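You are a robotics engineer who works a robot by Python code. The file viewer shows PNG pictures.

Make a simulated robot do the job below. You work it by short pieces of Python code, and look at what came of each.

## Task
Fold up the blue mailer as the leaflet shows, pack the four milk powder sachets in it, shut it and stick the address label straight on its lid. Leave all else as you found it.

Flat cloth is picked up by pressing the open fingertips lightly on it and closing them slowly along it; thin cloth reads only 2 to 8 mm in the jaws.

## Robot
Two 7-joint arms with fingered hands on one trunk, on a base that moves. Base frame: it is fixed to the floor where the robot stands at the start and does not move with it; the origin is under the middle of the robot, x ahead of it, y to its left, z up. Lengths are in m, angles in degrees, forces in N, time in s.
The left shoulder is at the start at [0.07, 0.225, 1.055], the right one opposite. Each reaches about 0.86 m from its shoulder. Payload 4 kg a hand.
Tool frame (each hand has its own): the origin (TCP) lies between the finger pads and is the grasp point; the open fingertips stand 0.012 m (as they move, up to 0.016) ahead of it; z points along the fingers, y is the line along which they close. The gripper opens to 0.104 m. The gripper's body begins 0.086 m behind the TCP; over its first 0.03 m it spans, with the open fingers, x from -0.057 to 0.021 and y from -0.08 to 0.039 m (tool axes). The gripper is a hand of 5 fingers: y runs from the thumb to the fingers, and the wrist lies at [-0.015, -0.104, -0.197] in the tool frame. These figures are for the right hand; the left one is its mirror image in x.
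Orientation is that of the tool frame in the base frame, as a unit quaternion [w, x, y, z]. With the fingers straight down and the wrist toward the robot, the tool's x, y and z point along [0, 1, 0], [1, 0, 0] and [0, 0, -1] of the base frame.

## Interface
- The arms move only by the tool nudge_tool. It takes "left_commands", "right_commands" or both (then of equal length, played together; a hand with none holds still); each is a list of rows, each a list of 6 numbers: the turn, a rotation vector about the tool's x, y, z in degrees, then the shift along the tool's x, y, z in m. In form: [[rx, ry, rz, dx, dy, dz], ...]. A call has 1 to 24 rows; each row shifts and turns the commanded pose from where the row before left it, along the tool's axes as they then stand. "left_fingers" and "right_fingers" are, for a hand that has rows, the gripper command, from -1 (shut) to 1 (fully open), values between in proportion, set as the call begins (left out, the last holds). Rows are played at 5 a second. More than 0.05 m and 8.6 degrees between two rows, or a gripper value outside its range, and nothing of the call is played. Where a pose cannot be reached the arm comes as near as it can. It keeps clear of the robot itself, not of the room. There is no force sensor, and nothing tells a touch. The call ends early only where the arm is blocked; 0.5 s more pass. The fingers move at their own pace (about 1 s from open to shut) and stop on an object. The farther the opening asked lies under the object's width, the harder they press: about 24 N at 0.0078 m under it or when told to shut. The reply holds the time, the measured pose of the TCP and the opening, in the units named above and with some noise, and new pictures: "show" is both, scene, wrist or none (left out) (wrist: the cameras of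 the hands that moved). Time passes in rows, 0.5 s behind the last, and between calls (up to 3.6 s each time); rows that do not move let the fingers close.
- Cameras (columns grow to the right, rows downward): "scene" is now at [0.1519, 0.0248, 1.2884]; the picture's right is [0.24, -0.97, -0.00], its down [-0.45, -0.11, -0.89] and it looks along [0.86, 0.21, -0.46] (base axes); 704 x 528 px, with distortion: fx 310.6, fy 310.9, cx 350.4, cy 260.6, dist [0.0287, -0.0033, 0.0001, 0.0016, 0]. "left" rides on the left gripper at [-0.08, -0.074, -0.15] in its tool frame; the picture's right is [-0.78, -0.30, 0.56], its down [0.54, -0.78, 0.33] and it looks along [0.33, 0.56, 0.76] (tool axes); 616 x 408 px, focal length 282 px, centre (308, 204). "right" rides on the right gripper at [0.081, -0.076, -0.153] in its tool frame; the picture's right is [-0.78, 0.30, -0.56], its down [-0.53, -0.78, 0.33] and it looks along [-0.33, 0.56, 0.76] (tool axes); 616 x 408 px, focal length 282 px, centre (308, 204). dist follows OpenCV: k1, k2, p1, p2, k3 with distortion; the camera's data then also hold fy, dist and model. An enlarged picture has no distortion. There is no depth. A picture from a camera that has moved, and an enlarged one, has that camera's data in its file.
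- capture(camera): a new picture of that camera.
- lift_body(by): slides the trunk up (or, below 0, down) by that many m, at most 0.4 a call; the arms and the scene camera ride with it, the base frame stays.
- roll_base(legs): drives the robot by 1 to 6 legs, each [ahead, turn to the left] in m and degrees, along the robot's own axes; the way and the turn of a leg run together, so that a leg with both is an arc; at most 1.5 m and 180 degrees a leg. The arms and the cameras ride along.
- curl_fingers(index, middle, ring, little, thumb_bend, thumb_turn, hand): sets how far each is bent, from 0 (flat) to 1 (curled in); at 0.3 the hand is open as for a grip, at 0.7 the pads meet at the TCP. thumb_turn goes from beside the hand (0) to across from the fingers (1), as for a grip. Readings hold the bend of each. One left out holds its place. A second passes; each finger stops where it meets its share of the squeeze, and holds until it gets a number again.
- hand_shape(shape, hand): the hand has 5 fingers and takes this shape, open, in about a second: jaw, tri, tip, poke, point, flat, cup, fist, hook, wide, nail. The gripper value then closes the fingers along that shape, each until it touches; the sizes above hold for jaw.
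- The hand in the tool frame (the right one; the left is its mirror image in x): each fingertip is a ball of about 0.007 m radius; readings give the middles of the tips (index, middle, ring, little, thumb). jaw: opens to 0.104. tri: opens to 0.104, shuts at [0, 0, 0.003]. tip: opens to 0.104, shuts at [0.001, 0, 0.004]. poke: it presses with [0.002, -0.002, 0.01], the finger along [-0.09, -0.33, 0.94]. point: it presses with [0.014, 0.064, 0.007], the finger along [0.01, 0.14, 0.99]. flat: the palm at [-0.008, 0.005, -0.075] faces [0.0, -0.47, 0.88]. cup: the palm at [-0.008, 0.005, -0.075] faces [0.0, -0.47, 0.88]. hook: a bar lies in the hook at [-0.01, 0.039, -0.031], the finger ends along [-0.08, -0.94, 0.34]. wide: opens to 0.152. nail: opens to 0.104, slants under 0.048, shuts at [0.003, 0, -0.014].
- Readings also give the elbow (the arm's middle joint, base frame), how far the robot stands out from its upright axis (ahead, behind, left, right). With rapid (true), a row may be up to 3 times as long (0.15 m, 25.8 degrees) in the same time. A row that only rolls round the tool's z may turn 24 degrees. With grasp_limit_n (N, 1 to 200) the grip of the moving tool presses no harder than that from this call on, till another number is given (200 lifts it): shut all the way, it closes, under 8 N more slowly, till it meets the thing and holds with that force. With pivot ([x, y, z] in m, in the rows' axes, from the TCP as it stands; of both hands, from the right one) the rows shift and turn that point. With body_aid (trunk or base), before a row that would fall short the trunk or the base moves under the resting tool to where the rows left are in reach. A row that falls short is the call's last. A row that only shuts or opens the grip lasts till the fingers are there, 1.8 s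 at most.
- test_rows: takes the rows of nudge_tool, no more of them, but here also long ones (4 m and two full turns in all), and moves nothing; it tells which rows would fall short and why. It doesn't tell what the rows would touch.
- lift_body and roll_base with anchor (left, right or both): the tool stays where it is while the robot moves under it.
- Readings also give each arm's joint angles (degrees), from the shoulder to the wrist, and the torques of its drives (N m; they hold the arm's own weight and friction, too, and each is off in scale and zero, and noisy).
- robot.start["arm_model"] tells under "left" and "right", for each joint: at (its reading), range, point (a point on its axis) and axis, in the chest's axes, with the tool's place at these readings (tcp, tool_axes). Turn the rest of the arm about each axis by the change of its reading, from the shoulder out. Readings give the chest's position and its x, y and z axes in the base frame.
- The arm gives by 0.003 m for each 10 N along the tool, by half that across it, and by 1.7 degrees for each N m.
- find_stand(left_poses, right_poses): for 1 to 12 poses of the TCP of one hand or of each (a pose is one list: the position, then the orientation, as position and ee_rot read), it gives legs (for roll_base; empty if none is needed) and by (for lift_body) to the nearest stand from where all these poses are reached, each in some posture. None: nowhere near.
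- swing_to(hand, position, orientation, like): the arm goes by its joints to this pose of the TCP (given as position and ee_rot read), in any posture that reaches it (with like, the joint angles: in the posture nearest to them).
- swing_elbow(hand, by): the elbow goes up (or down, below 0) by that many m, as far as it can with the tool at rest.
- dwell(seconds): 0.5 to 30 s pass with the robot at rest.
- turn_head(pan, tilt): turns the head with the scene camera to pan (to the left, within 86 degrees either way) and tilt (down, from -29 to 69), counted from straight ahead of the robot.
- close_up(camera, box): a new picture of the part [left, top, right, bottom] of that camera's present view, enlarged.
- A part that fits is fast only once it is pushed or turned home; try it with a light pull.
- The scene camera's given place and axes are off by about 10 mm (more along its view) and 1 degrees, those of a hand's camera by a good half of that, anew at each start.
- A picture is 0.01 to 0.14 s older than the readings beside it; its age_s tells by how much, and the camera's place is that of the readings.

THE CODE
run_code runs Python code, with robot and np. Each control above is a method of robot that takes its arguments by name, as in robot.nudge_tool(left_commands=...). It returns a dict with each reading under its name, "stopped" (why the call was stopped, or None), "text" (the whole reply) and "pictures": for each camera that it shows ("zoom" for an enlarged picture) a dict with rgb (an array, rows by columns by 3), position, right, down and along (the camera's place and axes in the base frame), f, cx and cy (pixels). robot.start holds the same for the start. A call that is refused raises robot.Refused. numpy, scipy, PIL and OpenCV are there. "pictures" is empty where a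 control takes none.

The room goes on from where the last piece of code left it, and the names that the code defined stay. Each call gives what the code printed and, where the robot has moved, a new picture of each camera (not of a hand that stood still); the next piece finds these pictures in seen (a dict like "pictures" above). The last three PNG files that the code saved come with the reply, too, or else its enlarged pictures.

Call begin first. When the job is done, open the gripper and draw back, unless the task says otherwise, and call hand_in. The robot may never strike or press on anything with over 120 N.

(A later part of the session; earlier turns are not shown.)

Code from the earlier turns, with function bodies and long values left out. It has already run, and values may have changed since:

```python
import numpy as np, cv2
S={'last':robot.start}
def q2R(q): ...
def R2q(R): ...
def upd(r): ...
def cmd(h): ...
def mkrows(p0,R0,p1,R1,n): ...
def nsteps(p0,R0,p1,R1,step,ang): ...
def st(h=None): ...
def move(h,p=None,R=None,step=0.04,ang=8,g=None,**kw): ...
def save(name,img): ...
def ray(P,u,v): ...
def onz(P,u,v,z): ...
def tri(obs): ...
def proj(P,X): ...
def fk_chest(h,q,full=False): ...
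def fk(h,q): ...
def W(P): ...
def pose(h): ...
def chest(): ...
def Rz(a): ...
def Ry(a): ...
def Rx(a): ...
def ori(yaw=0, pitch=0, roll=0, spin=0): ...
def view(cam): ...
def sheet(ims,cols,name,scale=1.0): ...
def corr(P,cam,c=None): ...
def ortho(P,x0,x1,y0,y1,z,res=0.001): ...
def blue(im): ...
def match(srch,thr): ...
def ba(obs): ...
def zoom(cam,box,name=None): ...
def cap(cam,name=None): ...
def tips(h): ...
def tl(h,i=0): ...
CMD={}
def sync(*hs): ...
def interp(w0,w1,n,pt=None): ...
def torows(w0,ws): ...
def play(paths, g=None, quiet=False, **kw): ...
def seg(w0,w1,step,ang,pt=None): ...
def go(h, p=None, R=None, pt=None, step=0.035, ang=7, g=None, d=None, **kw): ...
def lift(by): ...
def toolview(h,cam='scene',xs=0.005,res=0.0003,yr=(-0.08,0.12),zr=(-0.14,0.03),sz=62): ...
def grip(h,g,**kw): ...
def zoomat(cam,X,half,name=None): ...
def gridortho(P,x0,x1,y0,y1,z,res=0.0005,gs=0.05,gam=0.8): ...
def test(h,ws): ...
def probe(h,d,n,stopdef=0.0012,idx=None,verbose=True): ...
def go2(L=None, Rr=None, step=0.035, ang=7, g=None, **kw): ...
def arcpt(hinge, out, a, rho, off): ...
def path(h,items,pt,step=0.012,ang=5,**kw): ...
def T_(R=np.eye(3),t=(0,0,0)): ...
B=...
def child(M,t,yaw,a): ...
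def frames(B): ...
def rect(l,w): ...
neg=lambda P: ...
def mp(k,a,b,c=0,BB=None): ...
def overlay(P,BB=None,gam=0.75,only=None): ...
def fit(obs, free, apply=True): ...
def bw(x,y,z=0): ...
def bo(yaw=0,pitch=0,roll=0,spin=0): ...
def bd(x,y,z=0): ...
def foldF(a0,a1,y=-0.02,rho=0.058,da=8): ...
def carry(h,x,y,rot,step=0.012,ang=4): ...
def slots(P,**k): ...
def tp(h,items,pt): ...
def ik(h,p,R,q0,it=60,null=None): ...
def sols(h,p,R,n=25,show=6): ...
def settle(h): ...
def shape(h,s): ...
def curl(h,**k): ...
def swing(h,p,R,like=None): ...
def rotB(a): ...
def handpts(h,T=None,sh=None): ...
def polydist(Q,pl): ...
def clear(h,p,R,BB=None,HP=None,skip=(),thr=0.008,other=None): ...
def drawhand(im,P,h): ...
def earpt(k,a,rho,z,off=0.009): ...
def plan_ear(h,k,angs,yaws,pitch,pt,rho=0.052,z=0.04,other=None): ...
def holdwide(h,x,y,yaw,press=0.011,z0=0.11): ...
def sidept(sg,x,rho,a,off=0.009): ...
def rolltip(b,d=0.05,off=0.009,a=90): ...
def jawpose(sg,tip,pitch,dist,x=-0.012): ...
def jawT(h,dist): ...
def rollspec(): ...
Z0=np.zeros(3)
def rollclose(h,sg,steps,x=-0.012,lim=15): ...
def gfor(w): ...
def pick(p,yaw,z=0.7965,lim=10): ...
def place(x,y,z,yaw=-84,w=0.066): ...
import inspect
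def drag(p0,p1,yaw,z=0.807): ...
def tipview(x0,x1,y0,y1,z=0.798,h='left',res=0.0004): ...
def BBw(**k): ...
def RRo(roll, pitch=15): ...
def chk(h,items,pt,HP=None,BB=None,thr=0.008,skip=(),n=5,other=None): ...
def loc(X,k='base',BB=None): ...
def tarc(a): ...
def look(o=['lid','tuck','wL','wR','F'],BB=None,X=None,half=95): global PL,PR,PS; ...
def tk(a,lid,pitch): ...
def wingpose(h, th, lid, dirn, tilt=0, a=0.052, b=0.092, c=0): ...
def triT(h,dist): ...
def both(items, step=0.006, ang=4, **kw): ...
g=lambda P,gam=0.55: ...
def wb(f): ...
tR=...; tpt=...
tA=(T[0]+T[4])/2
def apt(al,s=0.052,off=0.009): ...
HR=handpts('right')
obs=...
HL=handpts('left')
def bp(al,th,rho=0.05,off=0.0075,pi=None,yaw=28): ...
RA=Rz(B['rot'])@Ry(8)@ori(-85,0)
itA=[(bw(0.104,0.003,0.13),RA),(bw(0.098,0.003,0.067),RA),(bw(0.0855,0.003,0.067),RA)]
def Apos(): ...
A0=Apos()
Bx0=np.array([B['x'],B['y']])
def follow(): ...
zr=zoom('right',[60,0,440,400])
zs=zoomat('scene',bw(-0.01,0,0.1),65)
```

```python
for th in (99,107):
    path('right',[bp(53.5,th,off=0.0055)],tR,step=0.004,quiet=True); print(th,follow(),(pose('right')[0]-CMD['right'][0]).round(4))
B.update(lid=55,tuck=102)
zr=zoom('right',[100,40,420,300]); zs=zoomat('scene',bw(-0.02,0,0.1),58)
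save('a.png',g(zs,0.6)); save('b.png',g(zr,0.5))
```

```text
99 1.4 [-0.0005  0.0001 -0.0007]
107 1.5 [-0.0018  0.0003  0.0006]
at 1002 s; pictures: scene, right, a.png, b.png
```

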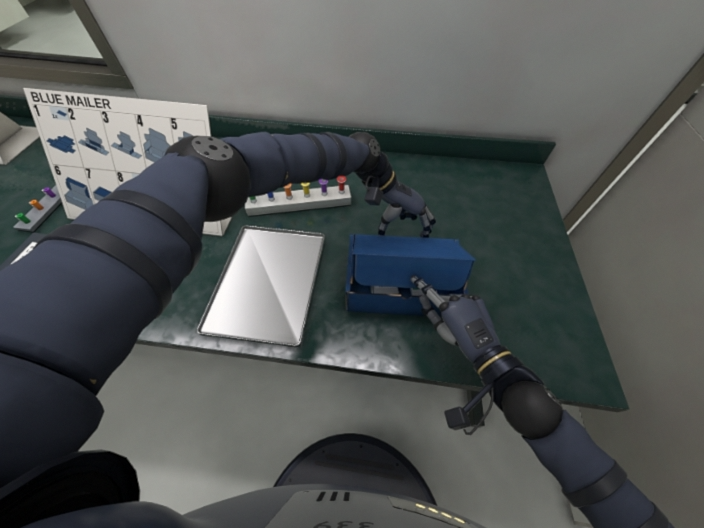

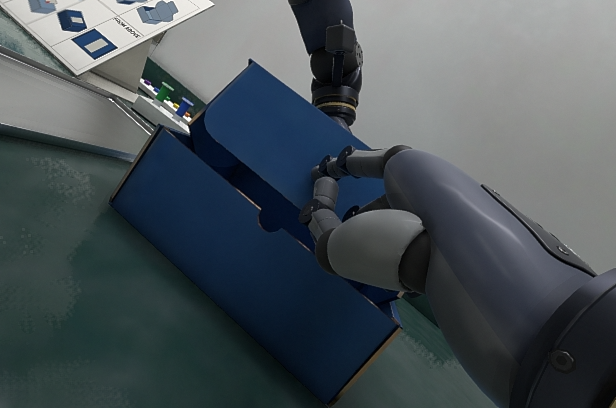

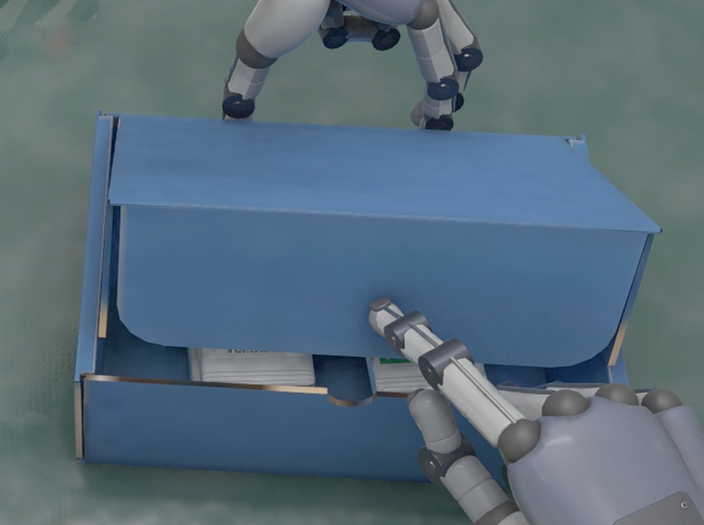

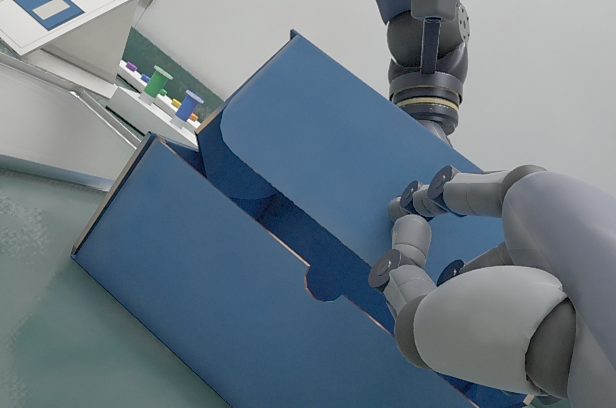

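```python
obs=[(zs,'lid',0.151,0.11,109,203),(zs,'lid',0.151,-0.11,661,231),(zs,'lid',0,0.11,120,117),(zs,'F',0.081,-0.118,86,377),(zs,'F',0,-0.118,85,460),(zs,'tuck',0.075,0.087,165,345),(zs,'tuck',0.075,-0.087,563,366),(zs,'F',0.081,-0.011,328,391),(zs,'F',0.081,0.011,375,394),
(zr,'lid',0.151,0.11,293,31),(zr,'tuck',0.075,0.087,240,158),(zr,'F',0.081,-0.118,158,137),(zr,'F',0,-0.118,74,259),(zr,'F',0.081,-0.011,310,265),(zr,'F',0.081,0.011,342,294)]
fit(obs,['x','y','rot','lid','tuck','F'])
print('tip',loc(mp('tuck',0.075,0)),'F top',loc(mp('F',0.081,0)),'finger',loc(tips('right')[0],'tuck'),loc(tips('right')[0]))
```

```text
{'x': 0.6975, 'y': -0.4063, 'rot': 4.4521, 'lid': 54.78, 'tuck': 111.1604, 'F': 92.2227} res mm [ 1.  -0.5  0.9  0.4  1.3 -2.   0.2  0.2  0.5  2.  -2.6 -2.6 -0.9 -1.8  0.4  0.2  1.8  0.2 -0.6  1.6 -5.5 -2.8  0.2  2.1 -0.5  0.5 -0.5  1.5  0.3  1.2]
tip [-0.0625 -0.      0.0984] F top [-0.0739  0.      0.0809] finger [ 0.0446 -0.0058 -0.011 ] [-0.065  -0.0058  0.1306]
at 1002 s; pictures: none, as the robot has not moved
```

```python
pc=CMD['right'][0]+CMD['right'][1]@tR; q=loc(pc,'tuck'); print(q); Rc=CMD['right'][1]
def bq(al,th): return (mp('tuck',q[0],q[1],q[2],BBw(lid=al,tuck=th)),Rc)
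for al,th in [(59,109.5),(63,107.5),(67,104.5)]:
    print(al,th,loc(mp('tuck',0.075,0,0,BBw(lid=al,tuck=th))).round(4),clear('right',bq(al,th)[0]-Rc@tR,Rc,BB=BBw(lid=al,tuck=th),HP=HR,skip=[('tuck','i3')],thr=0.008))
path('right',[bq(59,109.5),bq(63,107.5),bq(67,104.5)],tR,step=0.004,quiet=True); print((pose('right')[0]-CMD['right'][0]).round(4))
B.update(lid=66,tuck=104)
zr=zoom('right',[100,40,420,300]); zs=zoomat('scene',bw(-0.02,0,0.1),58)
save('a.png',g(zs,0.6)); save('b.png',g(zr,0.5))
```

```text
[ 0.0459 -0.0049 -0.008 ]
59 109.5 [-0.0655 -0.      0.0884] []
63 107.5 [-0.0682  0.      0.0788] []
67 104.5 [-0.0716  0.      0.0691] []
[-0.0005  0.0018 -0.0009]
at 1004 s; pictures: scene, right, a.png, b.png
```

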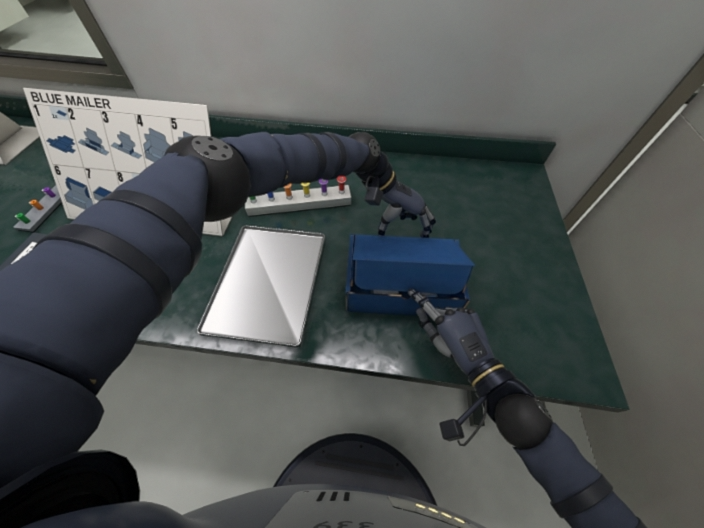

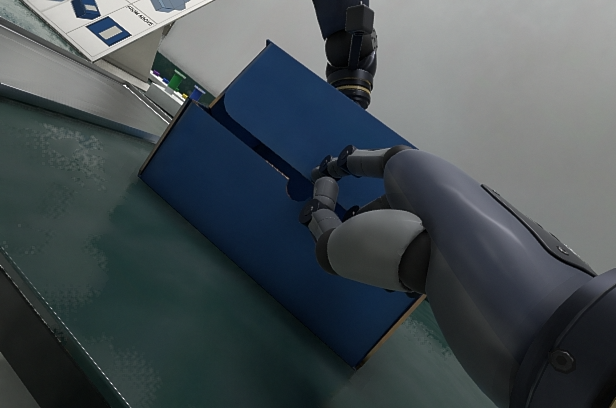

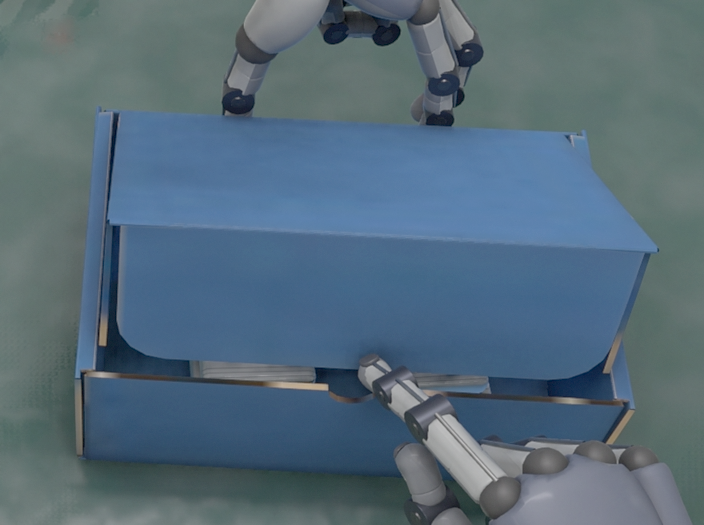

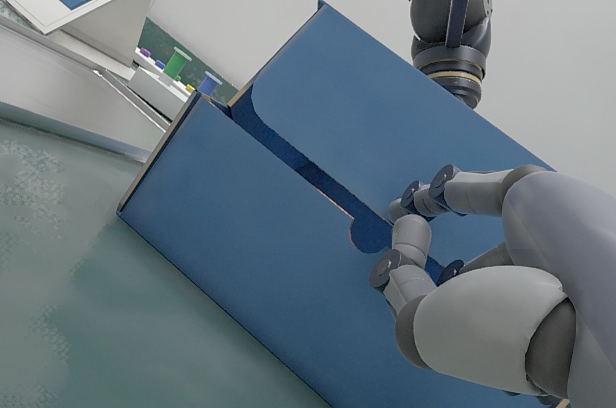

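```python
obs=[(zs,'lid',0.151,0.11,107,222),(zs,'lid',0.151,-0.11,658,250),(zs,'lid',0,0.11,120,112),(zs,'F',0.081,-0.118,86,373),(zs,'F',0,-0.118,86,457),(zs,'tuck',0.075,0.087,165,358),(zs,'tuck',0.075,-0.087,560,378),(zs,'F',0.081,-0.011,328,387),(zs,'F',0.081,0.118,625,404),
(zr,'lid',0.151,0.11,322,3),(zr,'tuck',0.075,0.087,267,123),(zr,'F',0.081,-0.118,203,96),(zr,'F',0,-0.118,119,214),(zr,'F',0.081,-0.011,355,218)]
fit(obs,['x','y','rot','lid','tuck','F'])
print('tip',loc(mp('tuck',0.075,0)),'F top',loc(mp('F',0.081,0)),'finger',loc(tips('right')[0],'tuck'),loc(tips('right')[0]),'A',loc(tips('left')[0]),loc(tips('left')[4]),loc(CMD['left'][0]+CMD['left'][1]@tA), 'hinge',loc(mp('lid',0,0)))
```

```text
{'x': 0.6974, 'y': -0.406, 'rot': 4.6612, 'lid': 58.4065, 'tuck': 107.6193, 'F': 92.0214} res mm [ 1.2 -0.5  0.4 -0.3  0.6 -1.5  0.   0.8 -0.1  1.8 -3.2 -1.2 -1.1 -0.4  0.5  0.5  0.   0.2 -0.1 -0.1 -3.1 -0.7  0.5  1.8  0.1  2.4  0.   2.3]
tip [-0.0678 -0.      0.0905] F top [-0.0741  0.      0.0809] finger [ 0.0691 -0.0054 -0.0077] [-0.0737 -0.0054  0.0982] A [ 0.0856 -0.0463  0.0669] [0.0867 0.0518 0.0672] [0.0851 0.0024 0.067 ] hinge [ 0.0788 -0.      0.081 ]
at 1004 s; pictures: none, as the robot has not moved
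```

```python
RA=CMD['left'][1]; hg=np.array([0.0785,0.002,0.081])
pts=[bw(0.0853,0.002,0.074)]+[bw(*(hg+0.0072*np.array([np.cos(a),0,np.sin(a)]))) for a in np.radians([0,30,58])]
pts+=[mp('lid',s,0.002,-o,BBw(lid=al)) for s,al,o in [(0.008,59,0.0075),(0.016,61,0.007),(0.025,63,0.0065),(0.035,65,0.006)]]
print(tp('left',[(p,RA) for p in pts],tA).split('\n')[0])
path('left',[(p,RA) for p in pts],tA,step=0.005,quiet=True)
for h in('left','right'): print((pose(h)[0]-CMD[h][0]).round(4))
zr=zoom('right',[100,40,420,300]); zs=zoomat('scene',bw(-0.02,0,0.1),58)
save('a.png',g(zs,0.6)); save('b.png',g(zr,0.5))
```

```text
every row is in reach
[ 0.0013 -0.0005  0.0023]
[-0.0008  0.002  -0.001 ]
at 1008 s; pictures: scene, left, a.png, b.png
```

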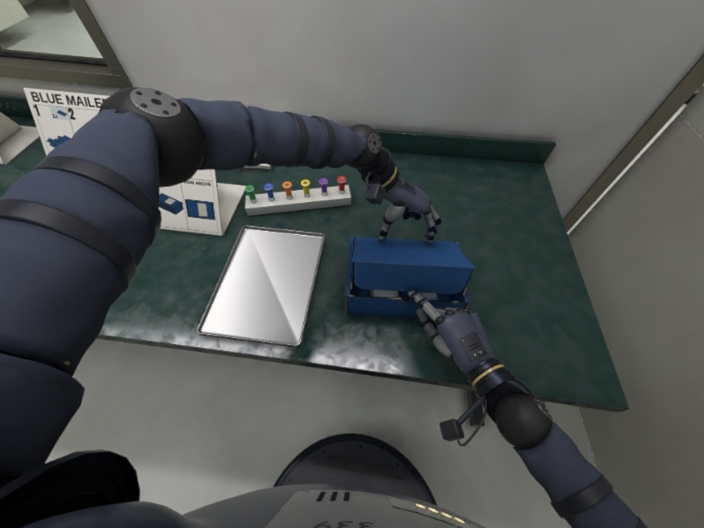

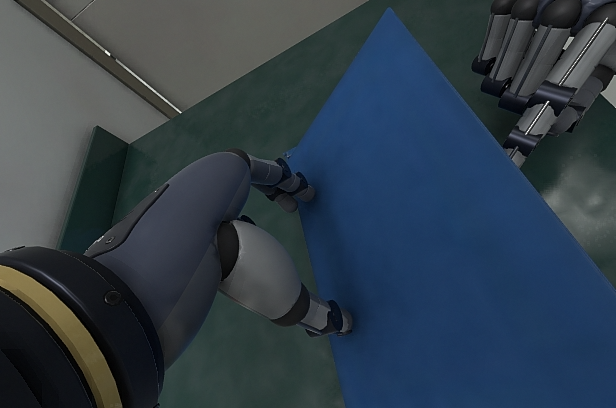

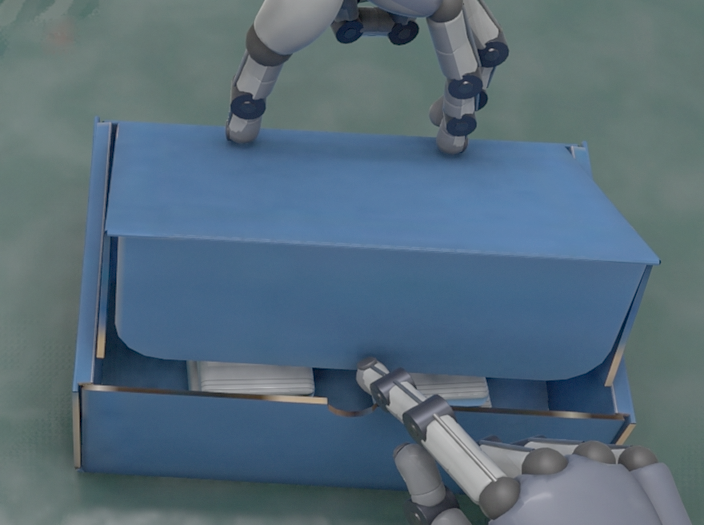

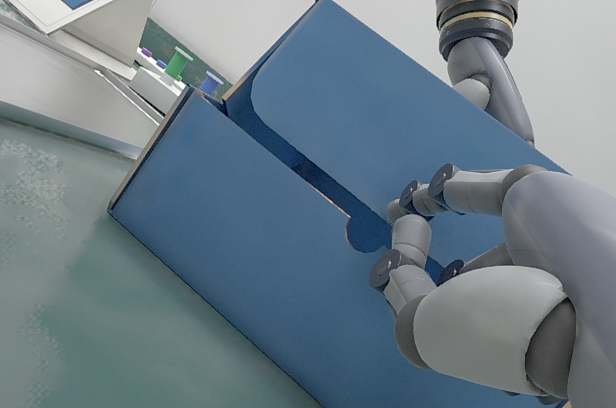

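```python
go2(dict(d=bd(0.0,0,-0.008)),dict(d=bd(-0.005,0,-0.005)),step=0.002,quiet=True)
for h in('left','right'): print((pose(h)[0]-CMD[h][0]).round(4))
zr=zoom('right',[100,40,420,300]); zs=zoomat('scene',bw(-0.02,0,0.1),58)
save('a.png',g(zs,0.6)); save('b.png',g(zr,0.5))
```

```text
[ 0.0002 -0.0003  0.0076]
[-0.0011  0.0009 -0.001 ]
at 1009 s; pictures: scene, right, left, a.png, b.png
```

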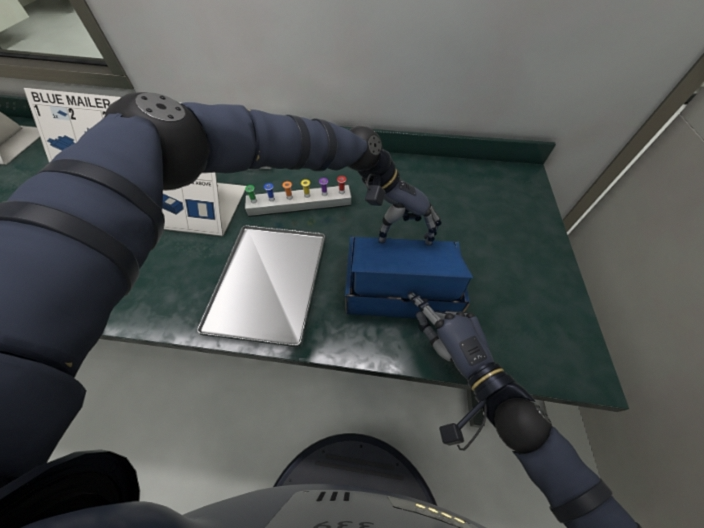

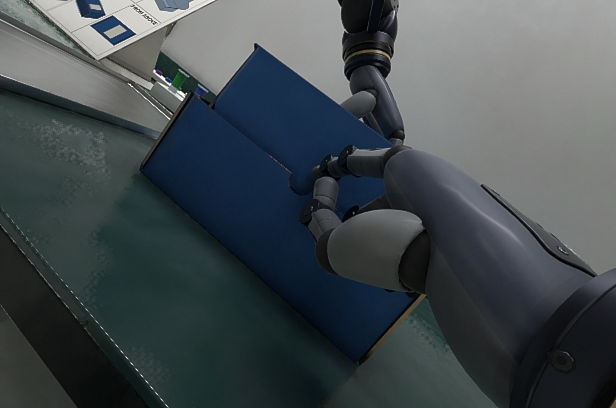

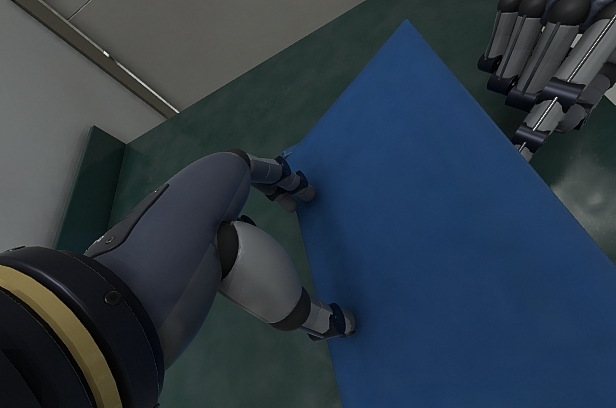

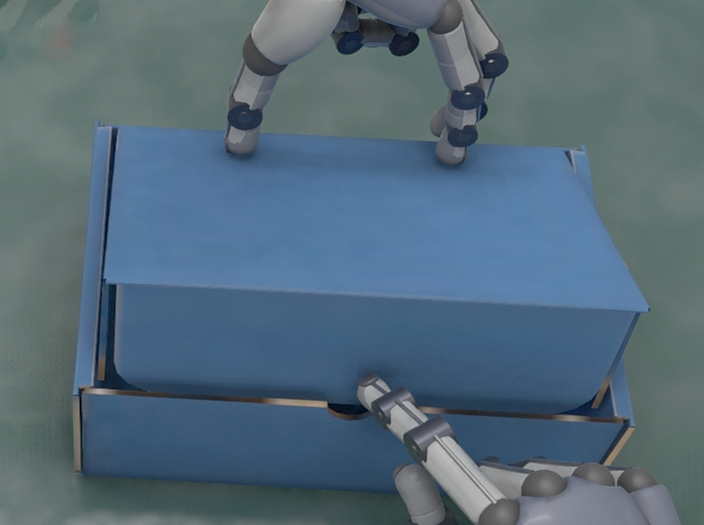

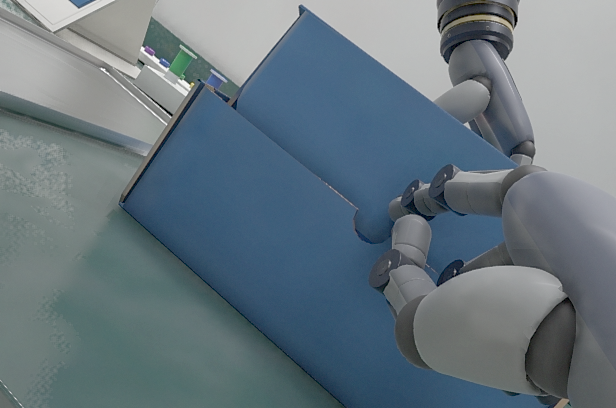

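```python
obs=[(zs,'lid',0.151,0.11,104,281),(zs,'lid',0.151,-0.11,648,309),(zs,'lid',0,0.11,118,127),(zs,'F',0.081,-0.118,83,390),(zs,'F',0,-0.118,82,473),(zs,'F',0.081,-0.011,328,403),(zs,'F',0.081,0.118,624,421),
(zr,'lid',0.151,0.11,302,7),(zr,'F',0.081,-0.118,205,83),(zr,'F',0,-0.118,121,206),(zr,'F',0.081,-0.011,359,209)]
fit(obs,['x','y','rot','lid','F']); B['tuck']=102
go('right',d=bd(-0.008,0,0.003),step=0.003); 
Rp=bo(28,20)
it=[(loc(tips('right')[0])+np.array([-0.025,0,0.02]),None)]
it=[(bw(-0.105,-0.005,0.125),bo(28,38)),(bw(-0.09,-0.005,0.18),bo(28,25)),(mp('lid',0.135,-0.005,-0.025),Rp)]
if chk('right',it,tR,other=(CMD['left'],handpts('left')),thr=0.003): path('right',it,tR,step=0.015)
zs=zoomat('scene',bw(-0.02,0,0.1),58); save('a.png',g(zs,0.6))
```

```text
{'x': 0.69, 'y': -0.4046, 'rot': 4.6061, 'lid': 65.3567, 'F': 92.2049} res mm [-0.3 -0.9 -0.4 -0.4 -0.3 -1.5 -0.7  0.7 -0.3  2.1 -1.2  1.  -0.7  0.5 -0.5  1.   0.3  3.7 -0.7  1.6 -0.8  1.8]
right every row is in reach []
at 1014 s; pictures: scene, right, left, a.png
```

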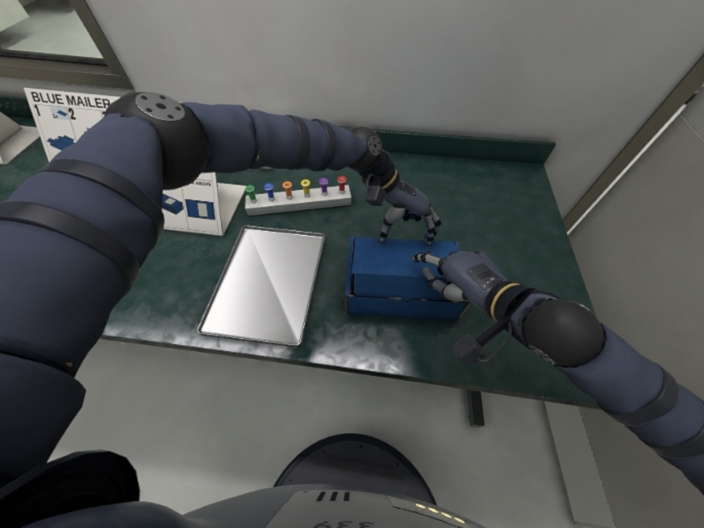

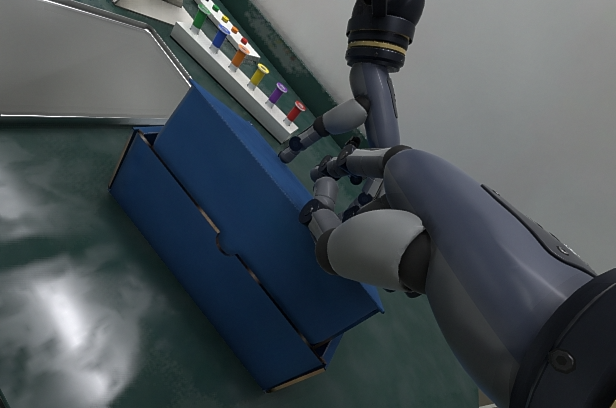

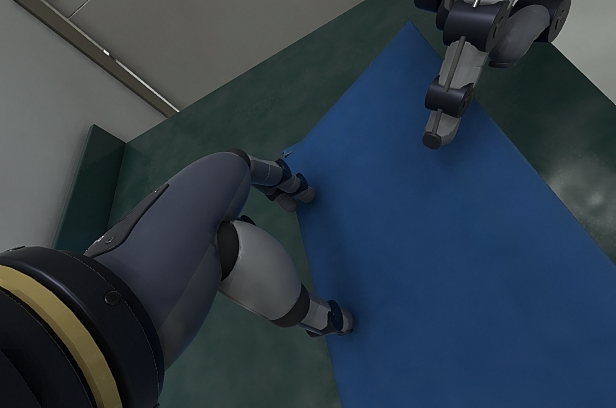

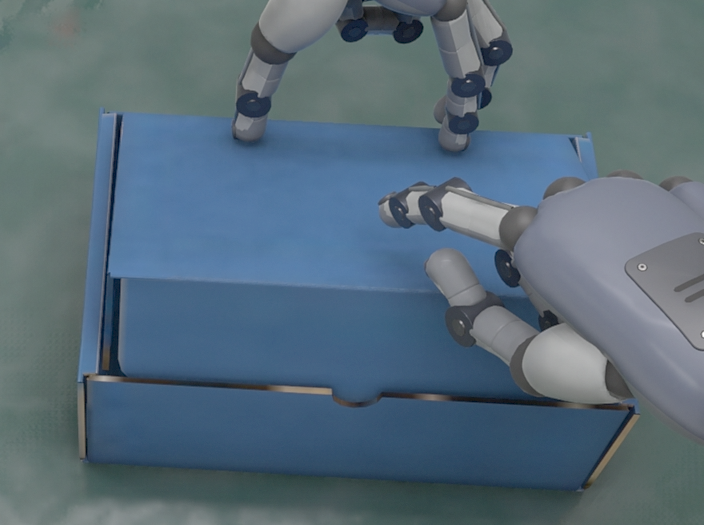

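```python
def lp(al,s=0.135,y=-0.005): return (mp('lid',s,y,-0.0085,BBw(lid=al)),bo(28,np.interp(al,[65,90],[18,8])))
print(tp('right',[lp(a) for a in (66,75,85,94)],tR).split('\n')[0],[clear('right',lp(a)[0]-lp(a)[1]@tR,lp(a)[1],BB=BBw(lid=min(a,91),tuck=90),HP=HR,skip=['i3'],other=(CMD['left'],HL)) for a in (66,80,92)])
path('right',[lp(66),lp(70),lp(74)],tR,step=0.005,quiet=True); print((pose('right')[0]-CMD['right'][0]).round(4))
go('left',d=[0.005,0,0.04],step=0.012)
for a in (80,85,89,92,94):
    path('right',[lp(a)],tR,step=0.005,quiet=True); print(a,(pose('right')[0]-CMD['right'][0]).round(4),loc(tips('right')[0]).round(4))
zr=zoom('right',[80,20,460,400]); zs=zoomat('scene',bw(-0.0,0,0.07),58)
save('a.png',g(zs,0.6)); save('b.png',g(zr,0.5))
```

```text
every row is in reach [['lid-i2 7', 'tuck-i2 7'], [], []]
[ 0.0002 -0.0005 -0.0024]
80 [ 0.0009 -0.0008 -0.0022] [-0.0518 -0.0074  0.1141]
85 [ 0.0012  0.0006 -0.0003] [-0.0526 -0.0055  0.1037]
89 [ 0.0012 -0.0003 -0.0014] [-0.0542 -0.0061  0.0934]
92 [ 0.0004  0.0008 -0.0022] [-0.0571 -0.0055  0.0852]
94 [ 0.0004  0.0004 -0.0018] [-0.0564 -0.0056  0.0819]
at 1022 s; pictures: scene, right, left, a.png, b.png
```

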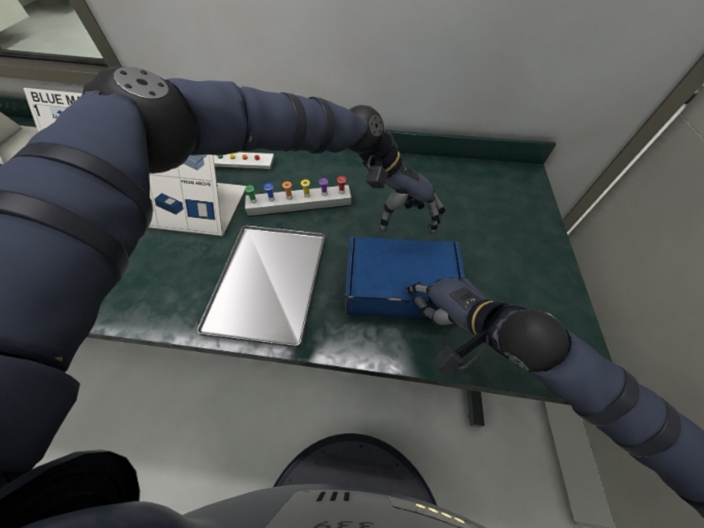

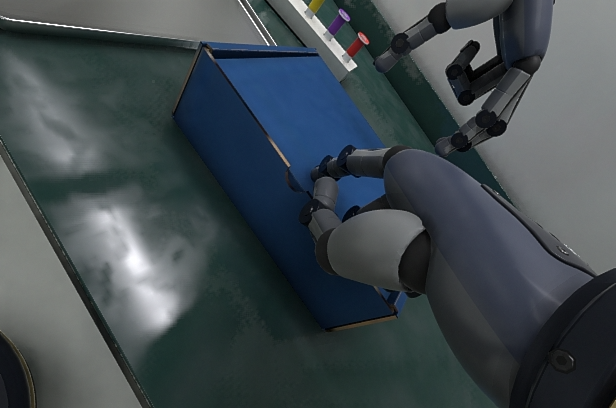

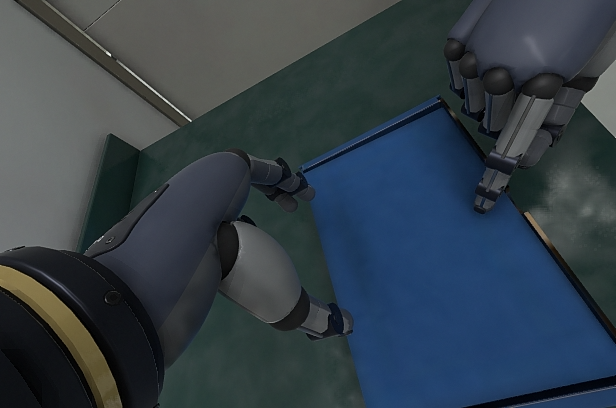

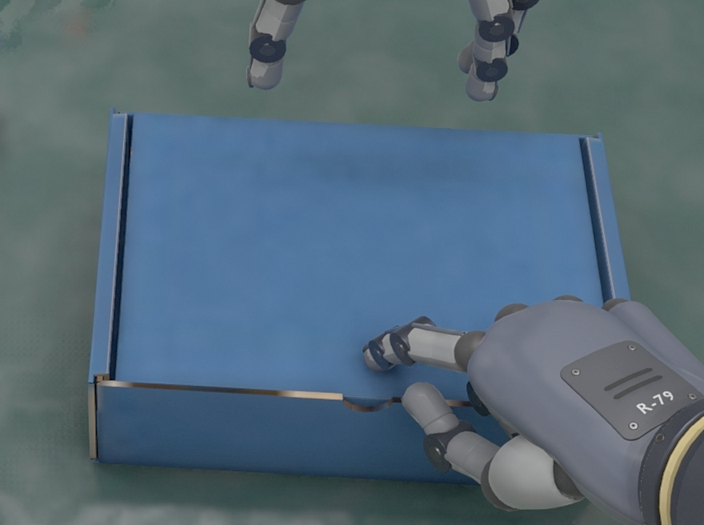

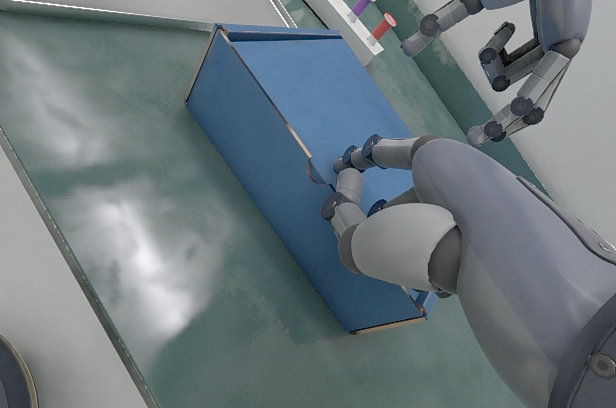

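```python
upd(robot.dwell(seconds=3))
go('right',d=[0,0,0.012],step=0.003); go('right',d=bd(-0.03,-0.02,0.05),step=0.015)
upd(robot.dwell(seconds=3))
zr=zoom('right',[40,20,460,400]); zs=zoomat('scene',bw(-0.0,0,0.07),58)
save('a.png',g(zs,0.6)); save('b.png',g(zr,0.5))
```

```text
off right [-0.0029  0.0006 -0.0031]
at 1031 s; pictures: scene, right, a.png, b.png
```

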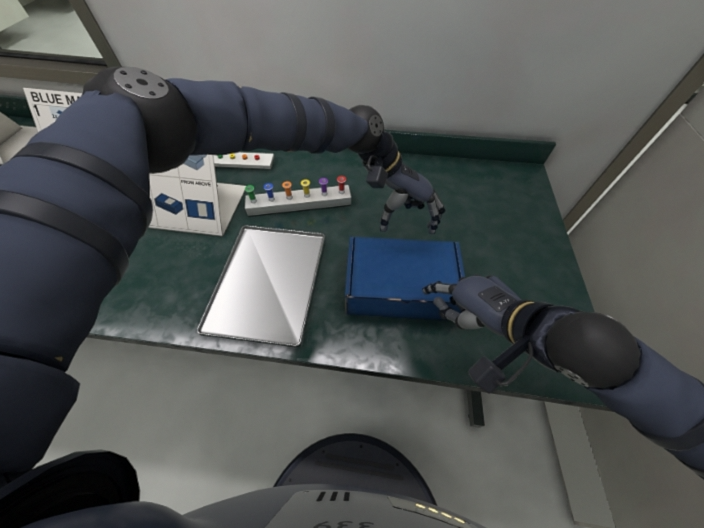

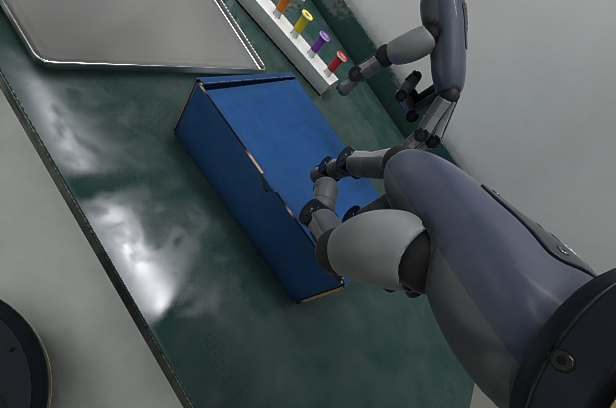

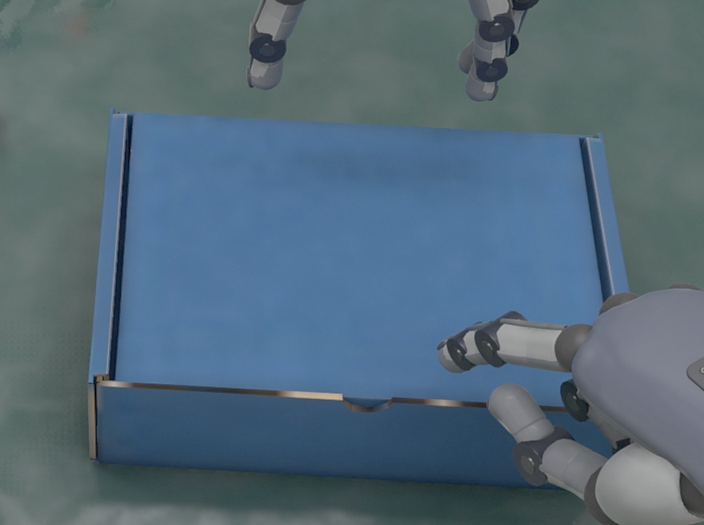

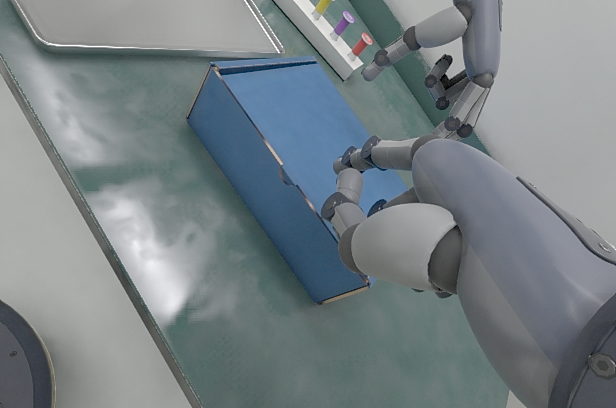

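```python
B.update(lid=93,tuck=88,wL=90,wR=90)
itl=[(np.array([0.70,-0.33,0.99]),ori(-80)),(np.array([0.56,-0.20,0.99]),ori(-50,20))]
itr=[(np.array([0.58,-0.64,0.99]),ori(35,25))]
if chk('left',itl,Z0) and chk('right',itr,Z0):
    path('right',itr,Z0,step=0.03); path('left',itl,Z0,step=0.03,ang=7)
lift(0.08); st()
r=upd(robot.turn_head(pan=45,tilt=45))
P=cap('scene'); save('a.png',P['rgb'])
```

```text
left every row is in reach []
right every row is in reach []
left p [ 0.5586 -0.2011  1.0681] x [ 0.76  0.64 -0.  ] y [ 0.61 -0.72  0.34] z [ 0.22 -0.26 -0.94] w 0.0834 q [-5.8, 23.8, 9.4, 141.1, -118.6, 81.8, 156.9]
right p [ 0.5776 -0.6395  1.0662] x [-0.57  0.82  0.  ] y [0.74 0.52 0.42] z [ 0.35  0.24 -0.91] w 0.0 q [29.0, 101.0, -62.8, 135.3, -33.8, -6.3, 109.0]
at 1041 s; pictures: scene, right, left, a.png
```

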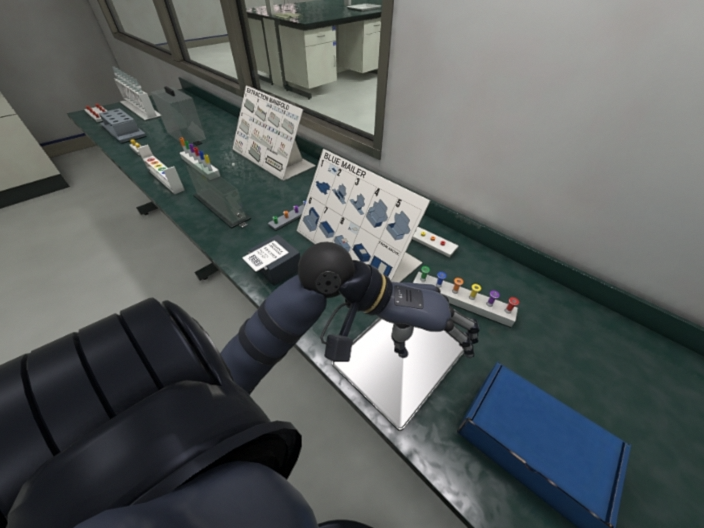

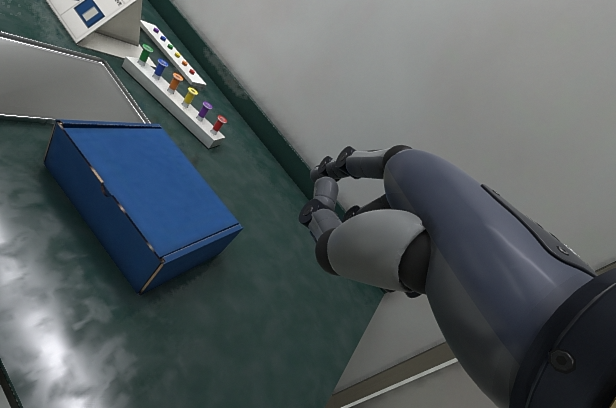

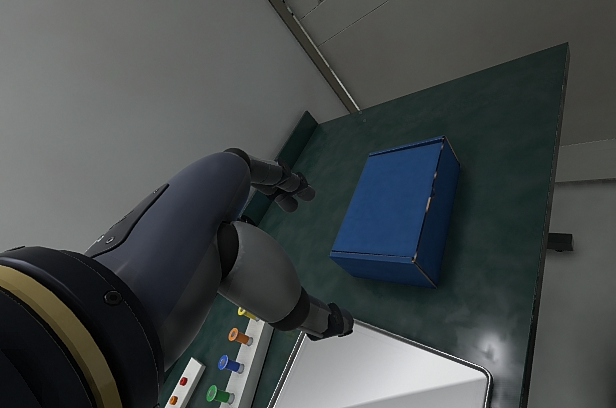

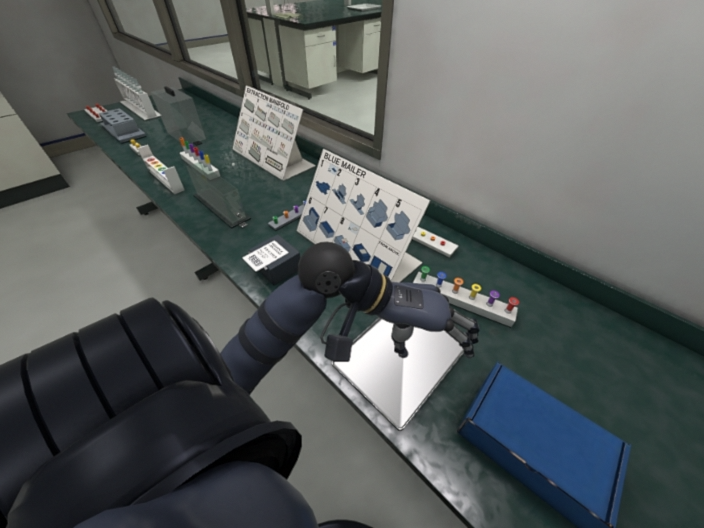

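```python
print(test('left',[(np.array([0.52,0.05,1.05]),ori(10,30))]).split('\n')[0]); 
_=sols('left',np.array([0.56,0.20,1.0]),ori(45,35),n=15,show=5)
z1=zoom('scene',[225,220,325,295]); save('a.png',g(z1,0.7))
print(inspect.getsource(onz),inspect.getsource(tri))
```

```text
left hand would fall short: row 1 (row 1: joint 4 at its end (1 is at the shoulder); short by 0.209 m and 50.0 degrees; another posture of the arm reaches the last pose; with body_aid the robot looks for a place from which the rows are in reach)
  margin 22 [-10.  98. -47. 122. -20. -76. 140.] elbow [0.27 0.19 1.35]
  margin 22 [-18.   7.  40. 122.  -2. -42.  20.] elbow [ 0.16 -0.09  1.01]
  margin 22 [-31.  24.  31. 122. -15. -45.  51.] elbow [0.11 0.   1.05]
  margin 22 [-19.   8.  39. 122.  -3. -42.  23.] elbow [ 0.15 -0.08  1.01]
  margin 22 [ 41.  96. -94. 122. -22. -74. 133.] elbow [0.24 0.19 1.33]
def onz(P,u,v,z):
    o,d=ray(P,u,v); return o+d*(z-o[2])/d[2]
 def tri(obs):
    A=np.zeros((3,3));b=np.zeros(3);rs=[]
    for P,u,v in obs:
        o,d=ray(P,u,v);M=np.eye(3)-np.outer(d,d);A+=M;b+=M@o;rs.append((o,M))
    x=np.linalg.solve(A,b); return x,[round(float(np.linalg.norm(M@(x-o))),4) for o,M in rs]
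at 1041 s; pictures: scene, a.png
```

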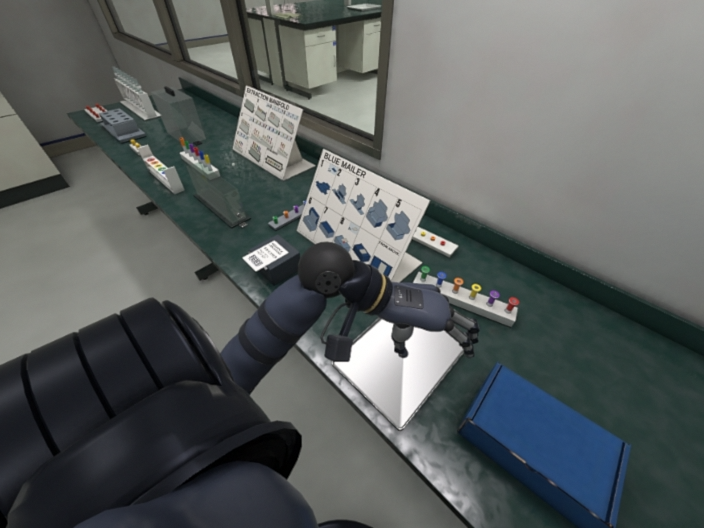

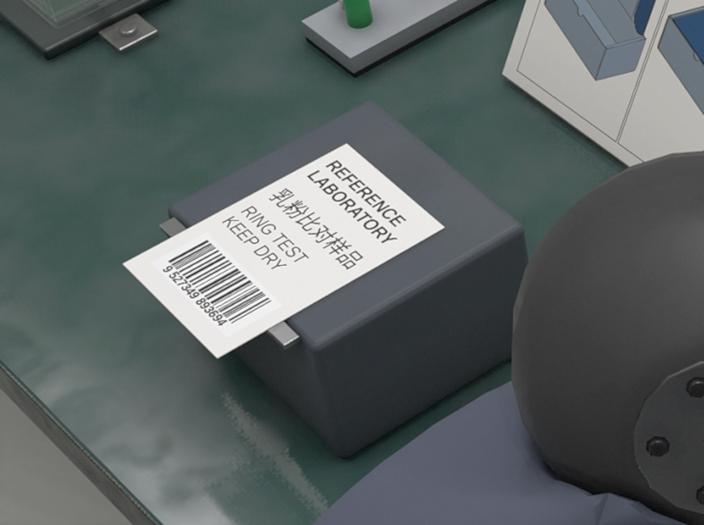

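```python
b=onz(z1,345,458,0.78); print('base corner',b)
for z in (0.84,0.85,0.86,0.87): print(z,onz(z1,314,346,z).round(4))
from scipy.optimize import minimize_scalar
zt=minimize_scalar(lambda z:np.linalg.norm(onz(z1,314,346,z)[:2]-b[:2]),bounds=(0.8,0.9),method='bounded').x; print(zt)
C=np.array([onz(z1,u,v,zt+0.001) for u,v in [(123,264),(218,358),(444,228),(346,144)]]); print(C.round(4),[np.linalg.norm(C[i]-C[(i+1)%4]).round(4) for i in range(4)],np.degrees(np.arctan2(*(C[3]-C[0])[[1,0]])),np.degrees(np.arctan2(*(C[2]-C[1])[[1,0]])))
print([onz(z1,u,v,zt).round(4) for u,v in [(168,210),(372,101),(526,228),(290,347),(160,225)]])
save('a.png',gridortho(z1,0.48,0.75,0.28,0.56,zt,res=0.0004))
```

```text
base corner [0.5648 0.3209 0.78  ]
0.84 [0.569  0.3323 0.84  ]
0.85 [0.5649 0.3232 0.85  ]
0.86 [0.5607 0.3141 0.86  ]
0.87 [0.5566 0.305  0.87  ]
0.8521225871065252
[[0.533  0.4184 0.8531]
 [0.5315 0.3424 0.8531]
 [0.645  0.3399 0.8531]
 [0.6468 0.416  0.8531]] [np.float64(0.076), np.float64(0.1136), np.float64(0.0761), np.float64(0.1138)] -1.2287535133033125 -1.2542430855077844
[array([0.5656, 0.4355, 0.8521]), array([0.6736, 0.4336, 0.8521]), array([0.6712, 0.3156, 0.8521]), array([0.5566, 0.3278, 0.8521]), array([0.5579, 0.4296, 0.8521])]
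at 1041 s; pictures: a.png
```

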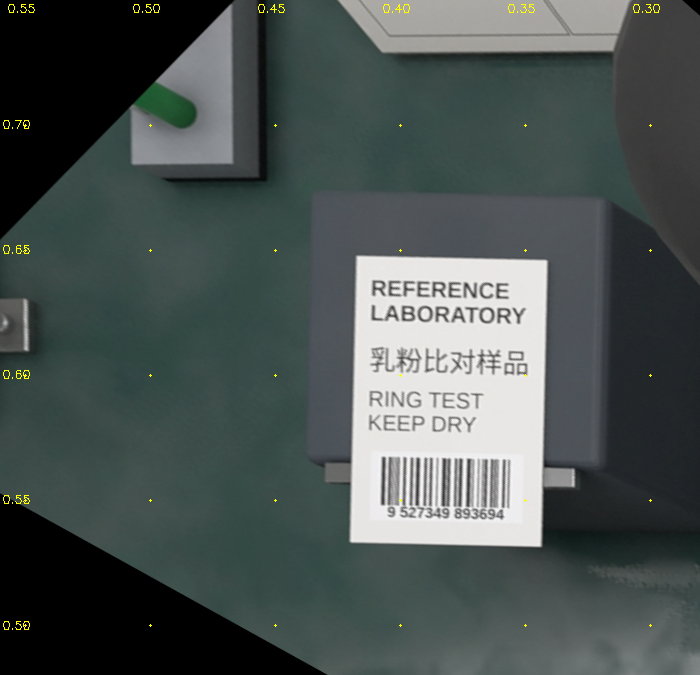

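```python
pL1=np.array([0.55,0.18,1.15]); RL1=ori(10,85)
pR1=np.array([0.62,-0.70,1.22]); RR1=ori(45,50)
sl=sols('left',pL1,RL1,n=20,show=8); print(); sr=sols('right',pR1,RR1,n=20,show=8)
print([k for k in S['last'] if 'joint' in k or 'trunk' in k or 'body' in k or 'lift' in k])
```

```text
margin 35 [-24.  12.  52. 109. -23.  37.  62.] elbow [ 0.13 -0.06  1.02]
  margin 27 [-13.   4.  61. 109. -46.  45.  80.] elbow [ 0.18 -0.1   1.  ]
  margin 26 [-40.  26.  41. 109.  21.  36.  26.] elbow [0.07 0.02 1.09]
  margin 22 [-44.  31.  39. 109.  33.  39.  16.] elbow [0.06 0.04 1.11]
  margin 21 [-45.  31.  38. 109.  34.  40.  15.] elbow [0.06 0.04 1.11]
  margin 20 [-46.  32.  38. 109.  36.  41.  13.] elbow [0.06 0.05 1.12]
  margin 20 [  7.  -3.  78. 109. 110. -65. -85.] elbow [ 0.29 -0.14  0.99]
  margin 19 [ 28.  -4.  96. 109.  94. -86. -81.] elbow [ 0.4  -0.14  1.03]

  margin 26 [-32.  61.  42. 118. -44.  42. 119.] elbow [ 0.18 -0.88  1.18]
  margin 26 [ -9.  43.  39. 118. 113. -62. -44.] elbow [ 0.23 -0.82  1.09]
  margin 26 [ -7.  41.  39. 118. 111. -64. -43.] elbow [ 0.23 -0.82  1.08]
  margin 26 [-26.  57.  40. 118. 130. -46. -56.] elbow [ 0.18 -0.87  1.16]
  margin 26 [-15.  49.  38. 118. -61.  55. 132.] elbow [ 0.21 -0.85  1.11]
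  margin 26 [-30.  59.  41. 118. -46.  44. 121.] elbow [ 0.18 -0.88  1.18]
  margin 24 [   2.  122.  -41.  118. -121.  -53. -148.] elbow [ 0.25 -0.88  1.48]
  margin 23 [-37.  63.  44. 118. 141. -40. -65.] elbow [ 0.17 -0.89  1.2 ]
['left_joint angles', 'left_joint torques', 'right_joint angles', 'right_joint torques', 'trunk travel left (down, up)']
at 1041 s; pictures: none, as the robot has not moved
```

```python
print(S['last']['trunk travel left (down, up)'])
def preview(h,q1):
    q0=np.array(S['last'][h+'_joint angles']); o=[]
    for s in np.linspace(0,1,7):
        p,R,J=fk(h,q0+(np.array(q1,float)-q0)*s); o.append(np.r_[p,J[3]])
    o=np.array(o); print(h,'tcp',o[:,:3].min(0).round(2),o[:,:3].max(0).round(2),'elbow',o[:,3:].min(0).round(2),o[:,3:].max(0).round(2)); return o
qL=[-24,12,52,109,-23,37,62]; qR=[-25,56,41,118,-49,46,123]
a=preview('left',qL); b=preview('right',qR)
if a[:,2].min()>0.98 and a[:,0].max()<0.72 and b[:,2].min()>0.98 and b[:,4].min()>-0.94:
    swing('left',pL1,RL1,like=qL); swing('right',pR1,RR1,like=qR)
st()
```

```text
[-0.813, 0.127]
left tcp [ 0.55 -0.2   1.07] [0.61 0.18 1.17] elbow [ 0.13 -0.06  1.01] [ 0.24 -0.    1.02]
right tcp [ 0.58 -0.7   1.07] [ 0.64 -0.55  1.23] elbow [ 0.19 -0.92  1.16] [ 0.27 -0.87  1.36]
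Traceback (most recent call last):
  File "code183", line 10, in <module>
    swing('left',pL1,RL1,like=qL); swing('right',pR1,RR1,like=qR)
    ~~~~~^^^^^^^^^^^^^^^^^^^^^^^^
  File "code59", line 7, in swing
    upd(robot.swing_to(**a)); sync(h)
        ~~~~~~~~~~~~~~^^^^^
Refused: it found no way there; nothing moved
at 1041 s; pictures: scene
```

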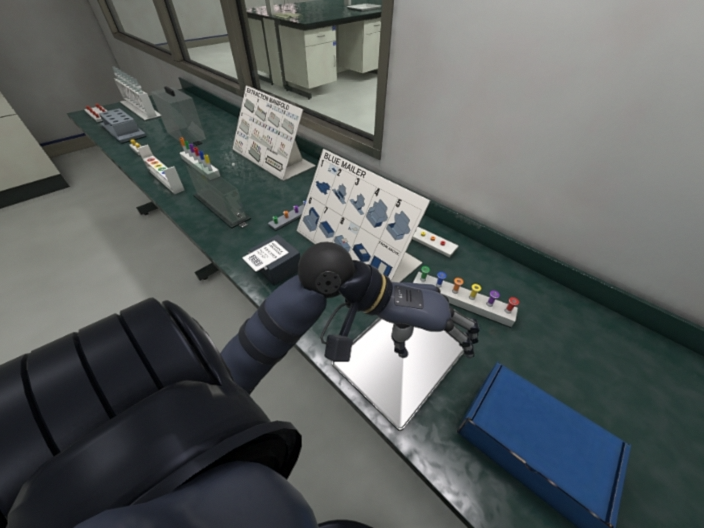

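```python
for ws in ([(np.array([0.62,-0.10,1.08]),ori(-45,40)),(np.array([0.63,0.05,1.12]),ori(-25,70)),(pL1,RL1)],
           [(np.array([0.60,0.0,1.10]),ori(-60,50)),(np.array([0.62,0.12,1.13]),ori(-25,80)),(pL1,RL1)]):
    t=test('left',ws); print(t.split('\n')[0])
    if t.startswith('every'): break
if t.startswith('every'): path('left',ws,Z0,step=0.035,ang=7)
try: swing('right',pR1,RR1,like=qR)
except Exception as e: print(e)
st(); print(S['last']['left_elbow'],S['last']['right_elbow'])
```

```text
every row is in reach
left p [0.5507 0.1808 1.1492] x [-0.17  0.99 -0.01] y [0.09 0.02 1.  ] z [ 0.98  0.17 -0.09] w 0.0834 q [-9.2, 2.6, 64.2, 108.5, -52.0, 48.6, 84.6]
right p [ 0.6195 -0.6996  1.2186] x [-0.71  0.71  0.01] y [0.46 0.45 0.77] z [ 0.54  0.55 -0.64] w 0.0 q [-40.0, 64.3, 45.6, 118.0, -35.3, 38.9, 112.1]
[0.2182, -0.0602, 0.9935] [0.3528, -0.8361, 1.2123]
at 1048 s; pictures: scene, right, left
```

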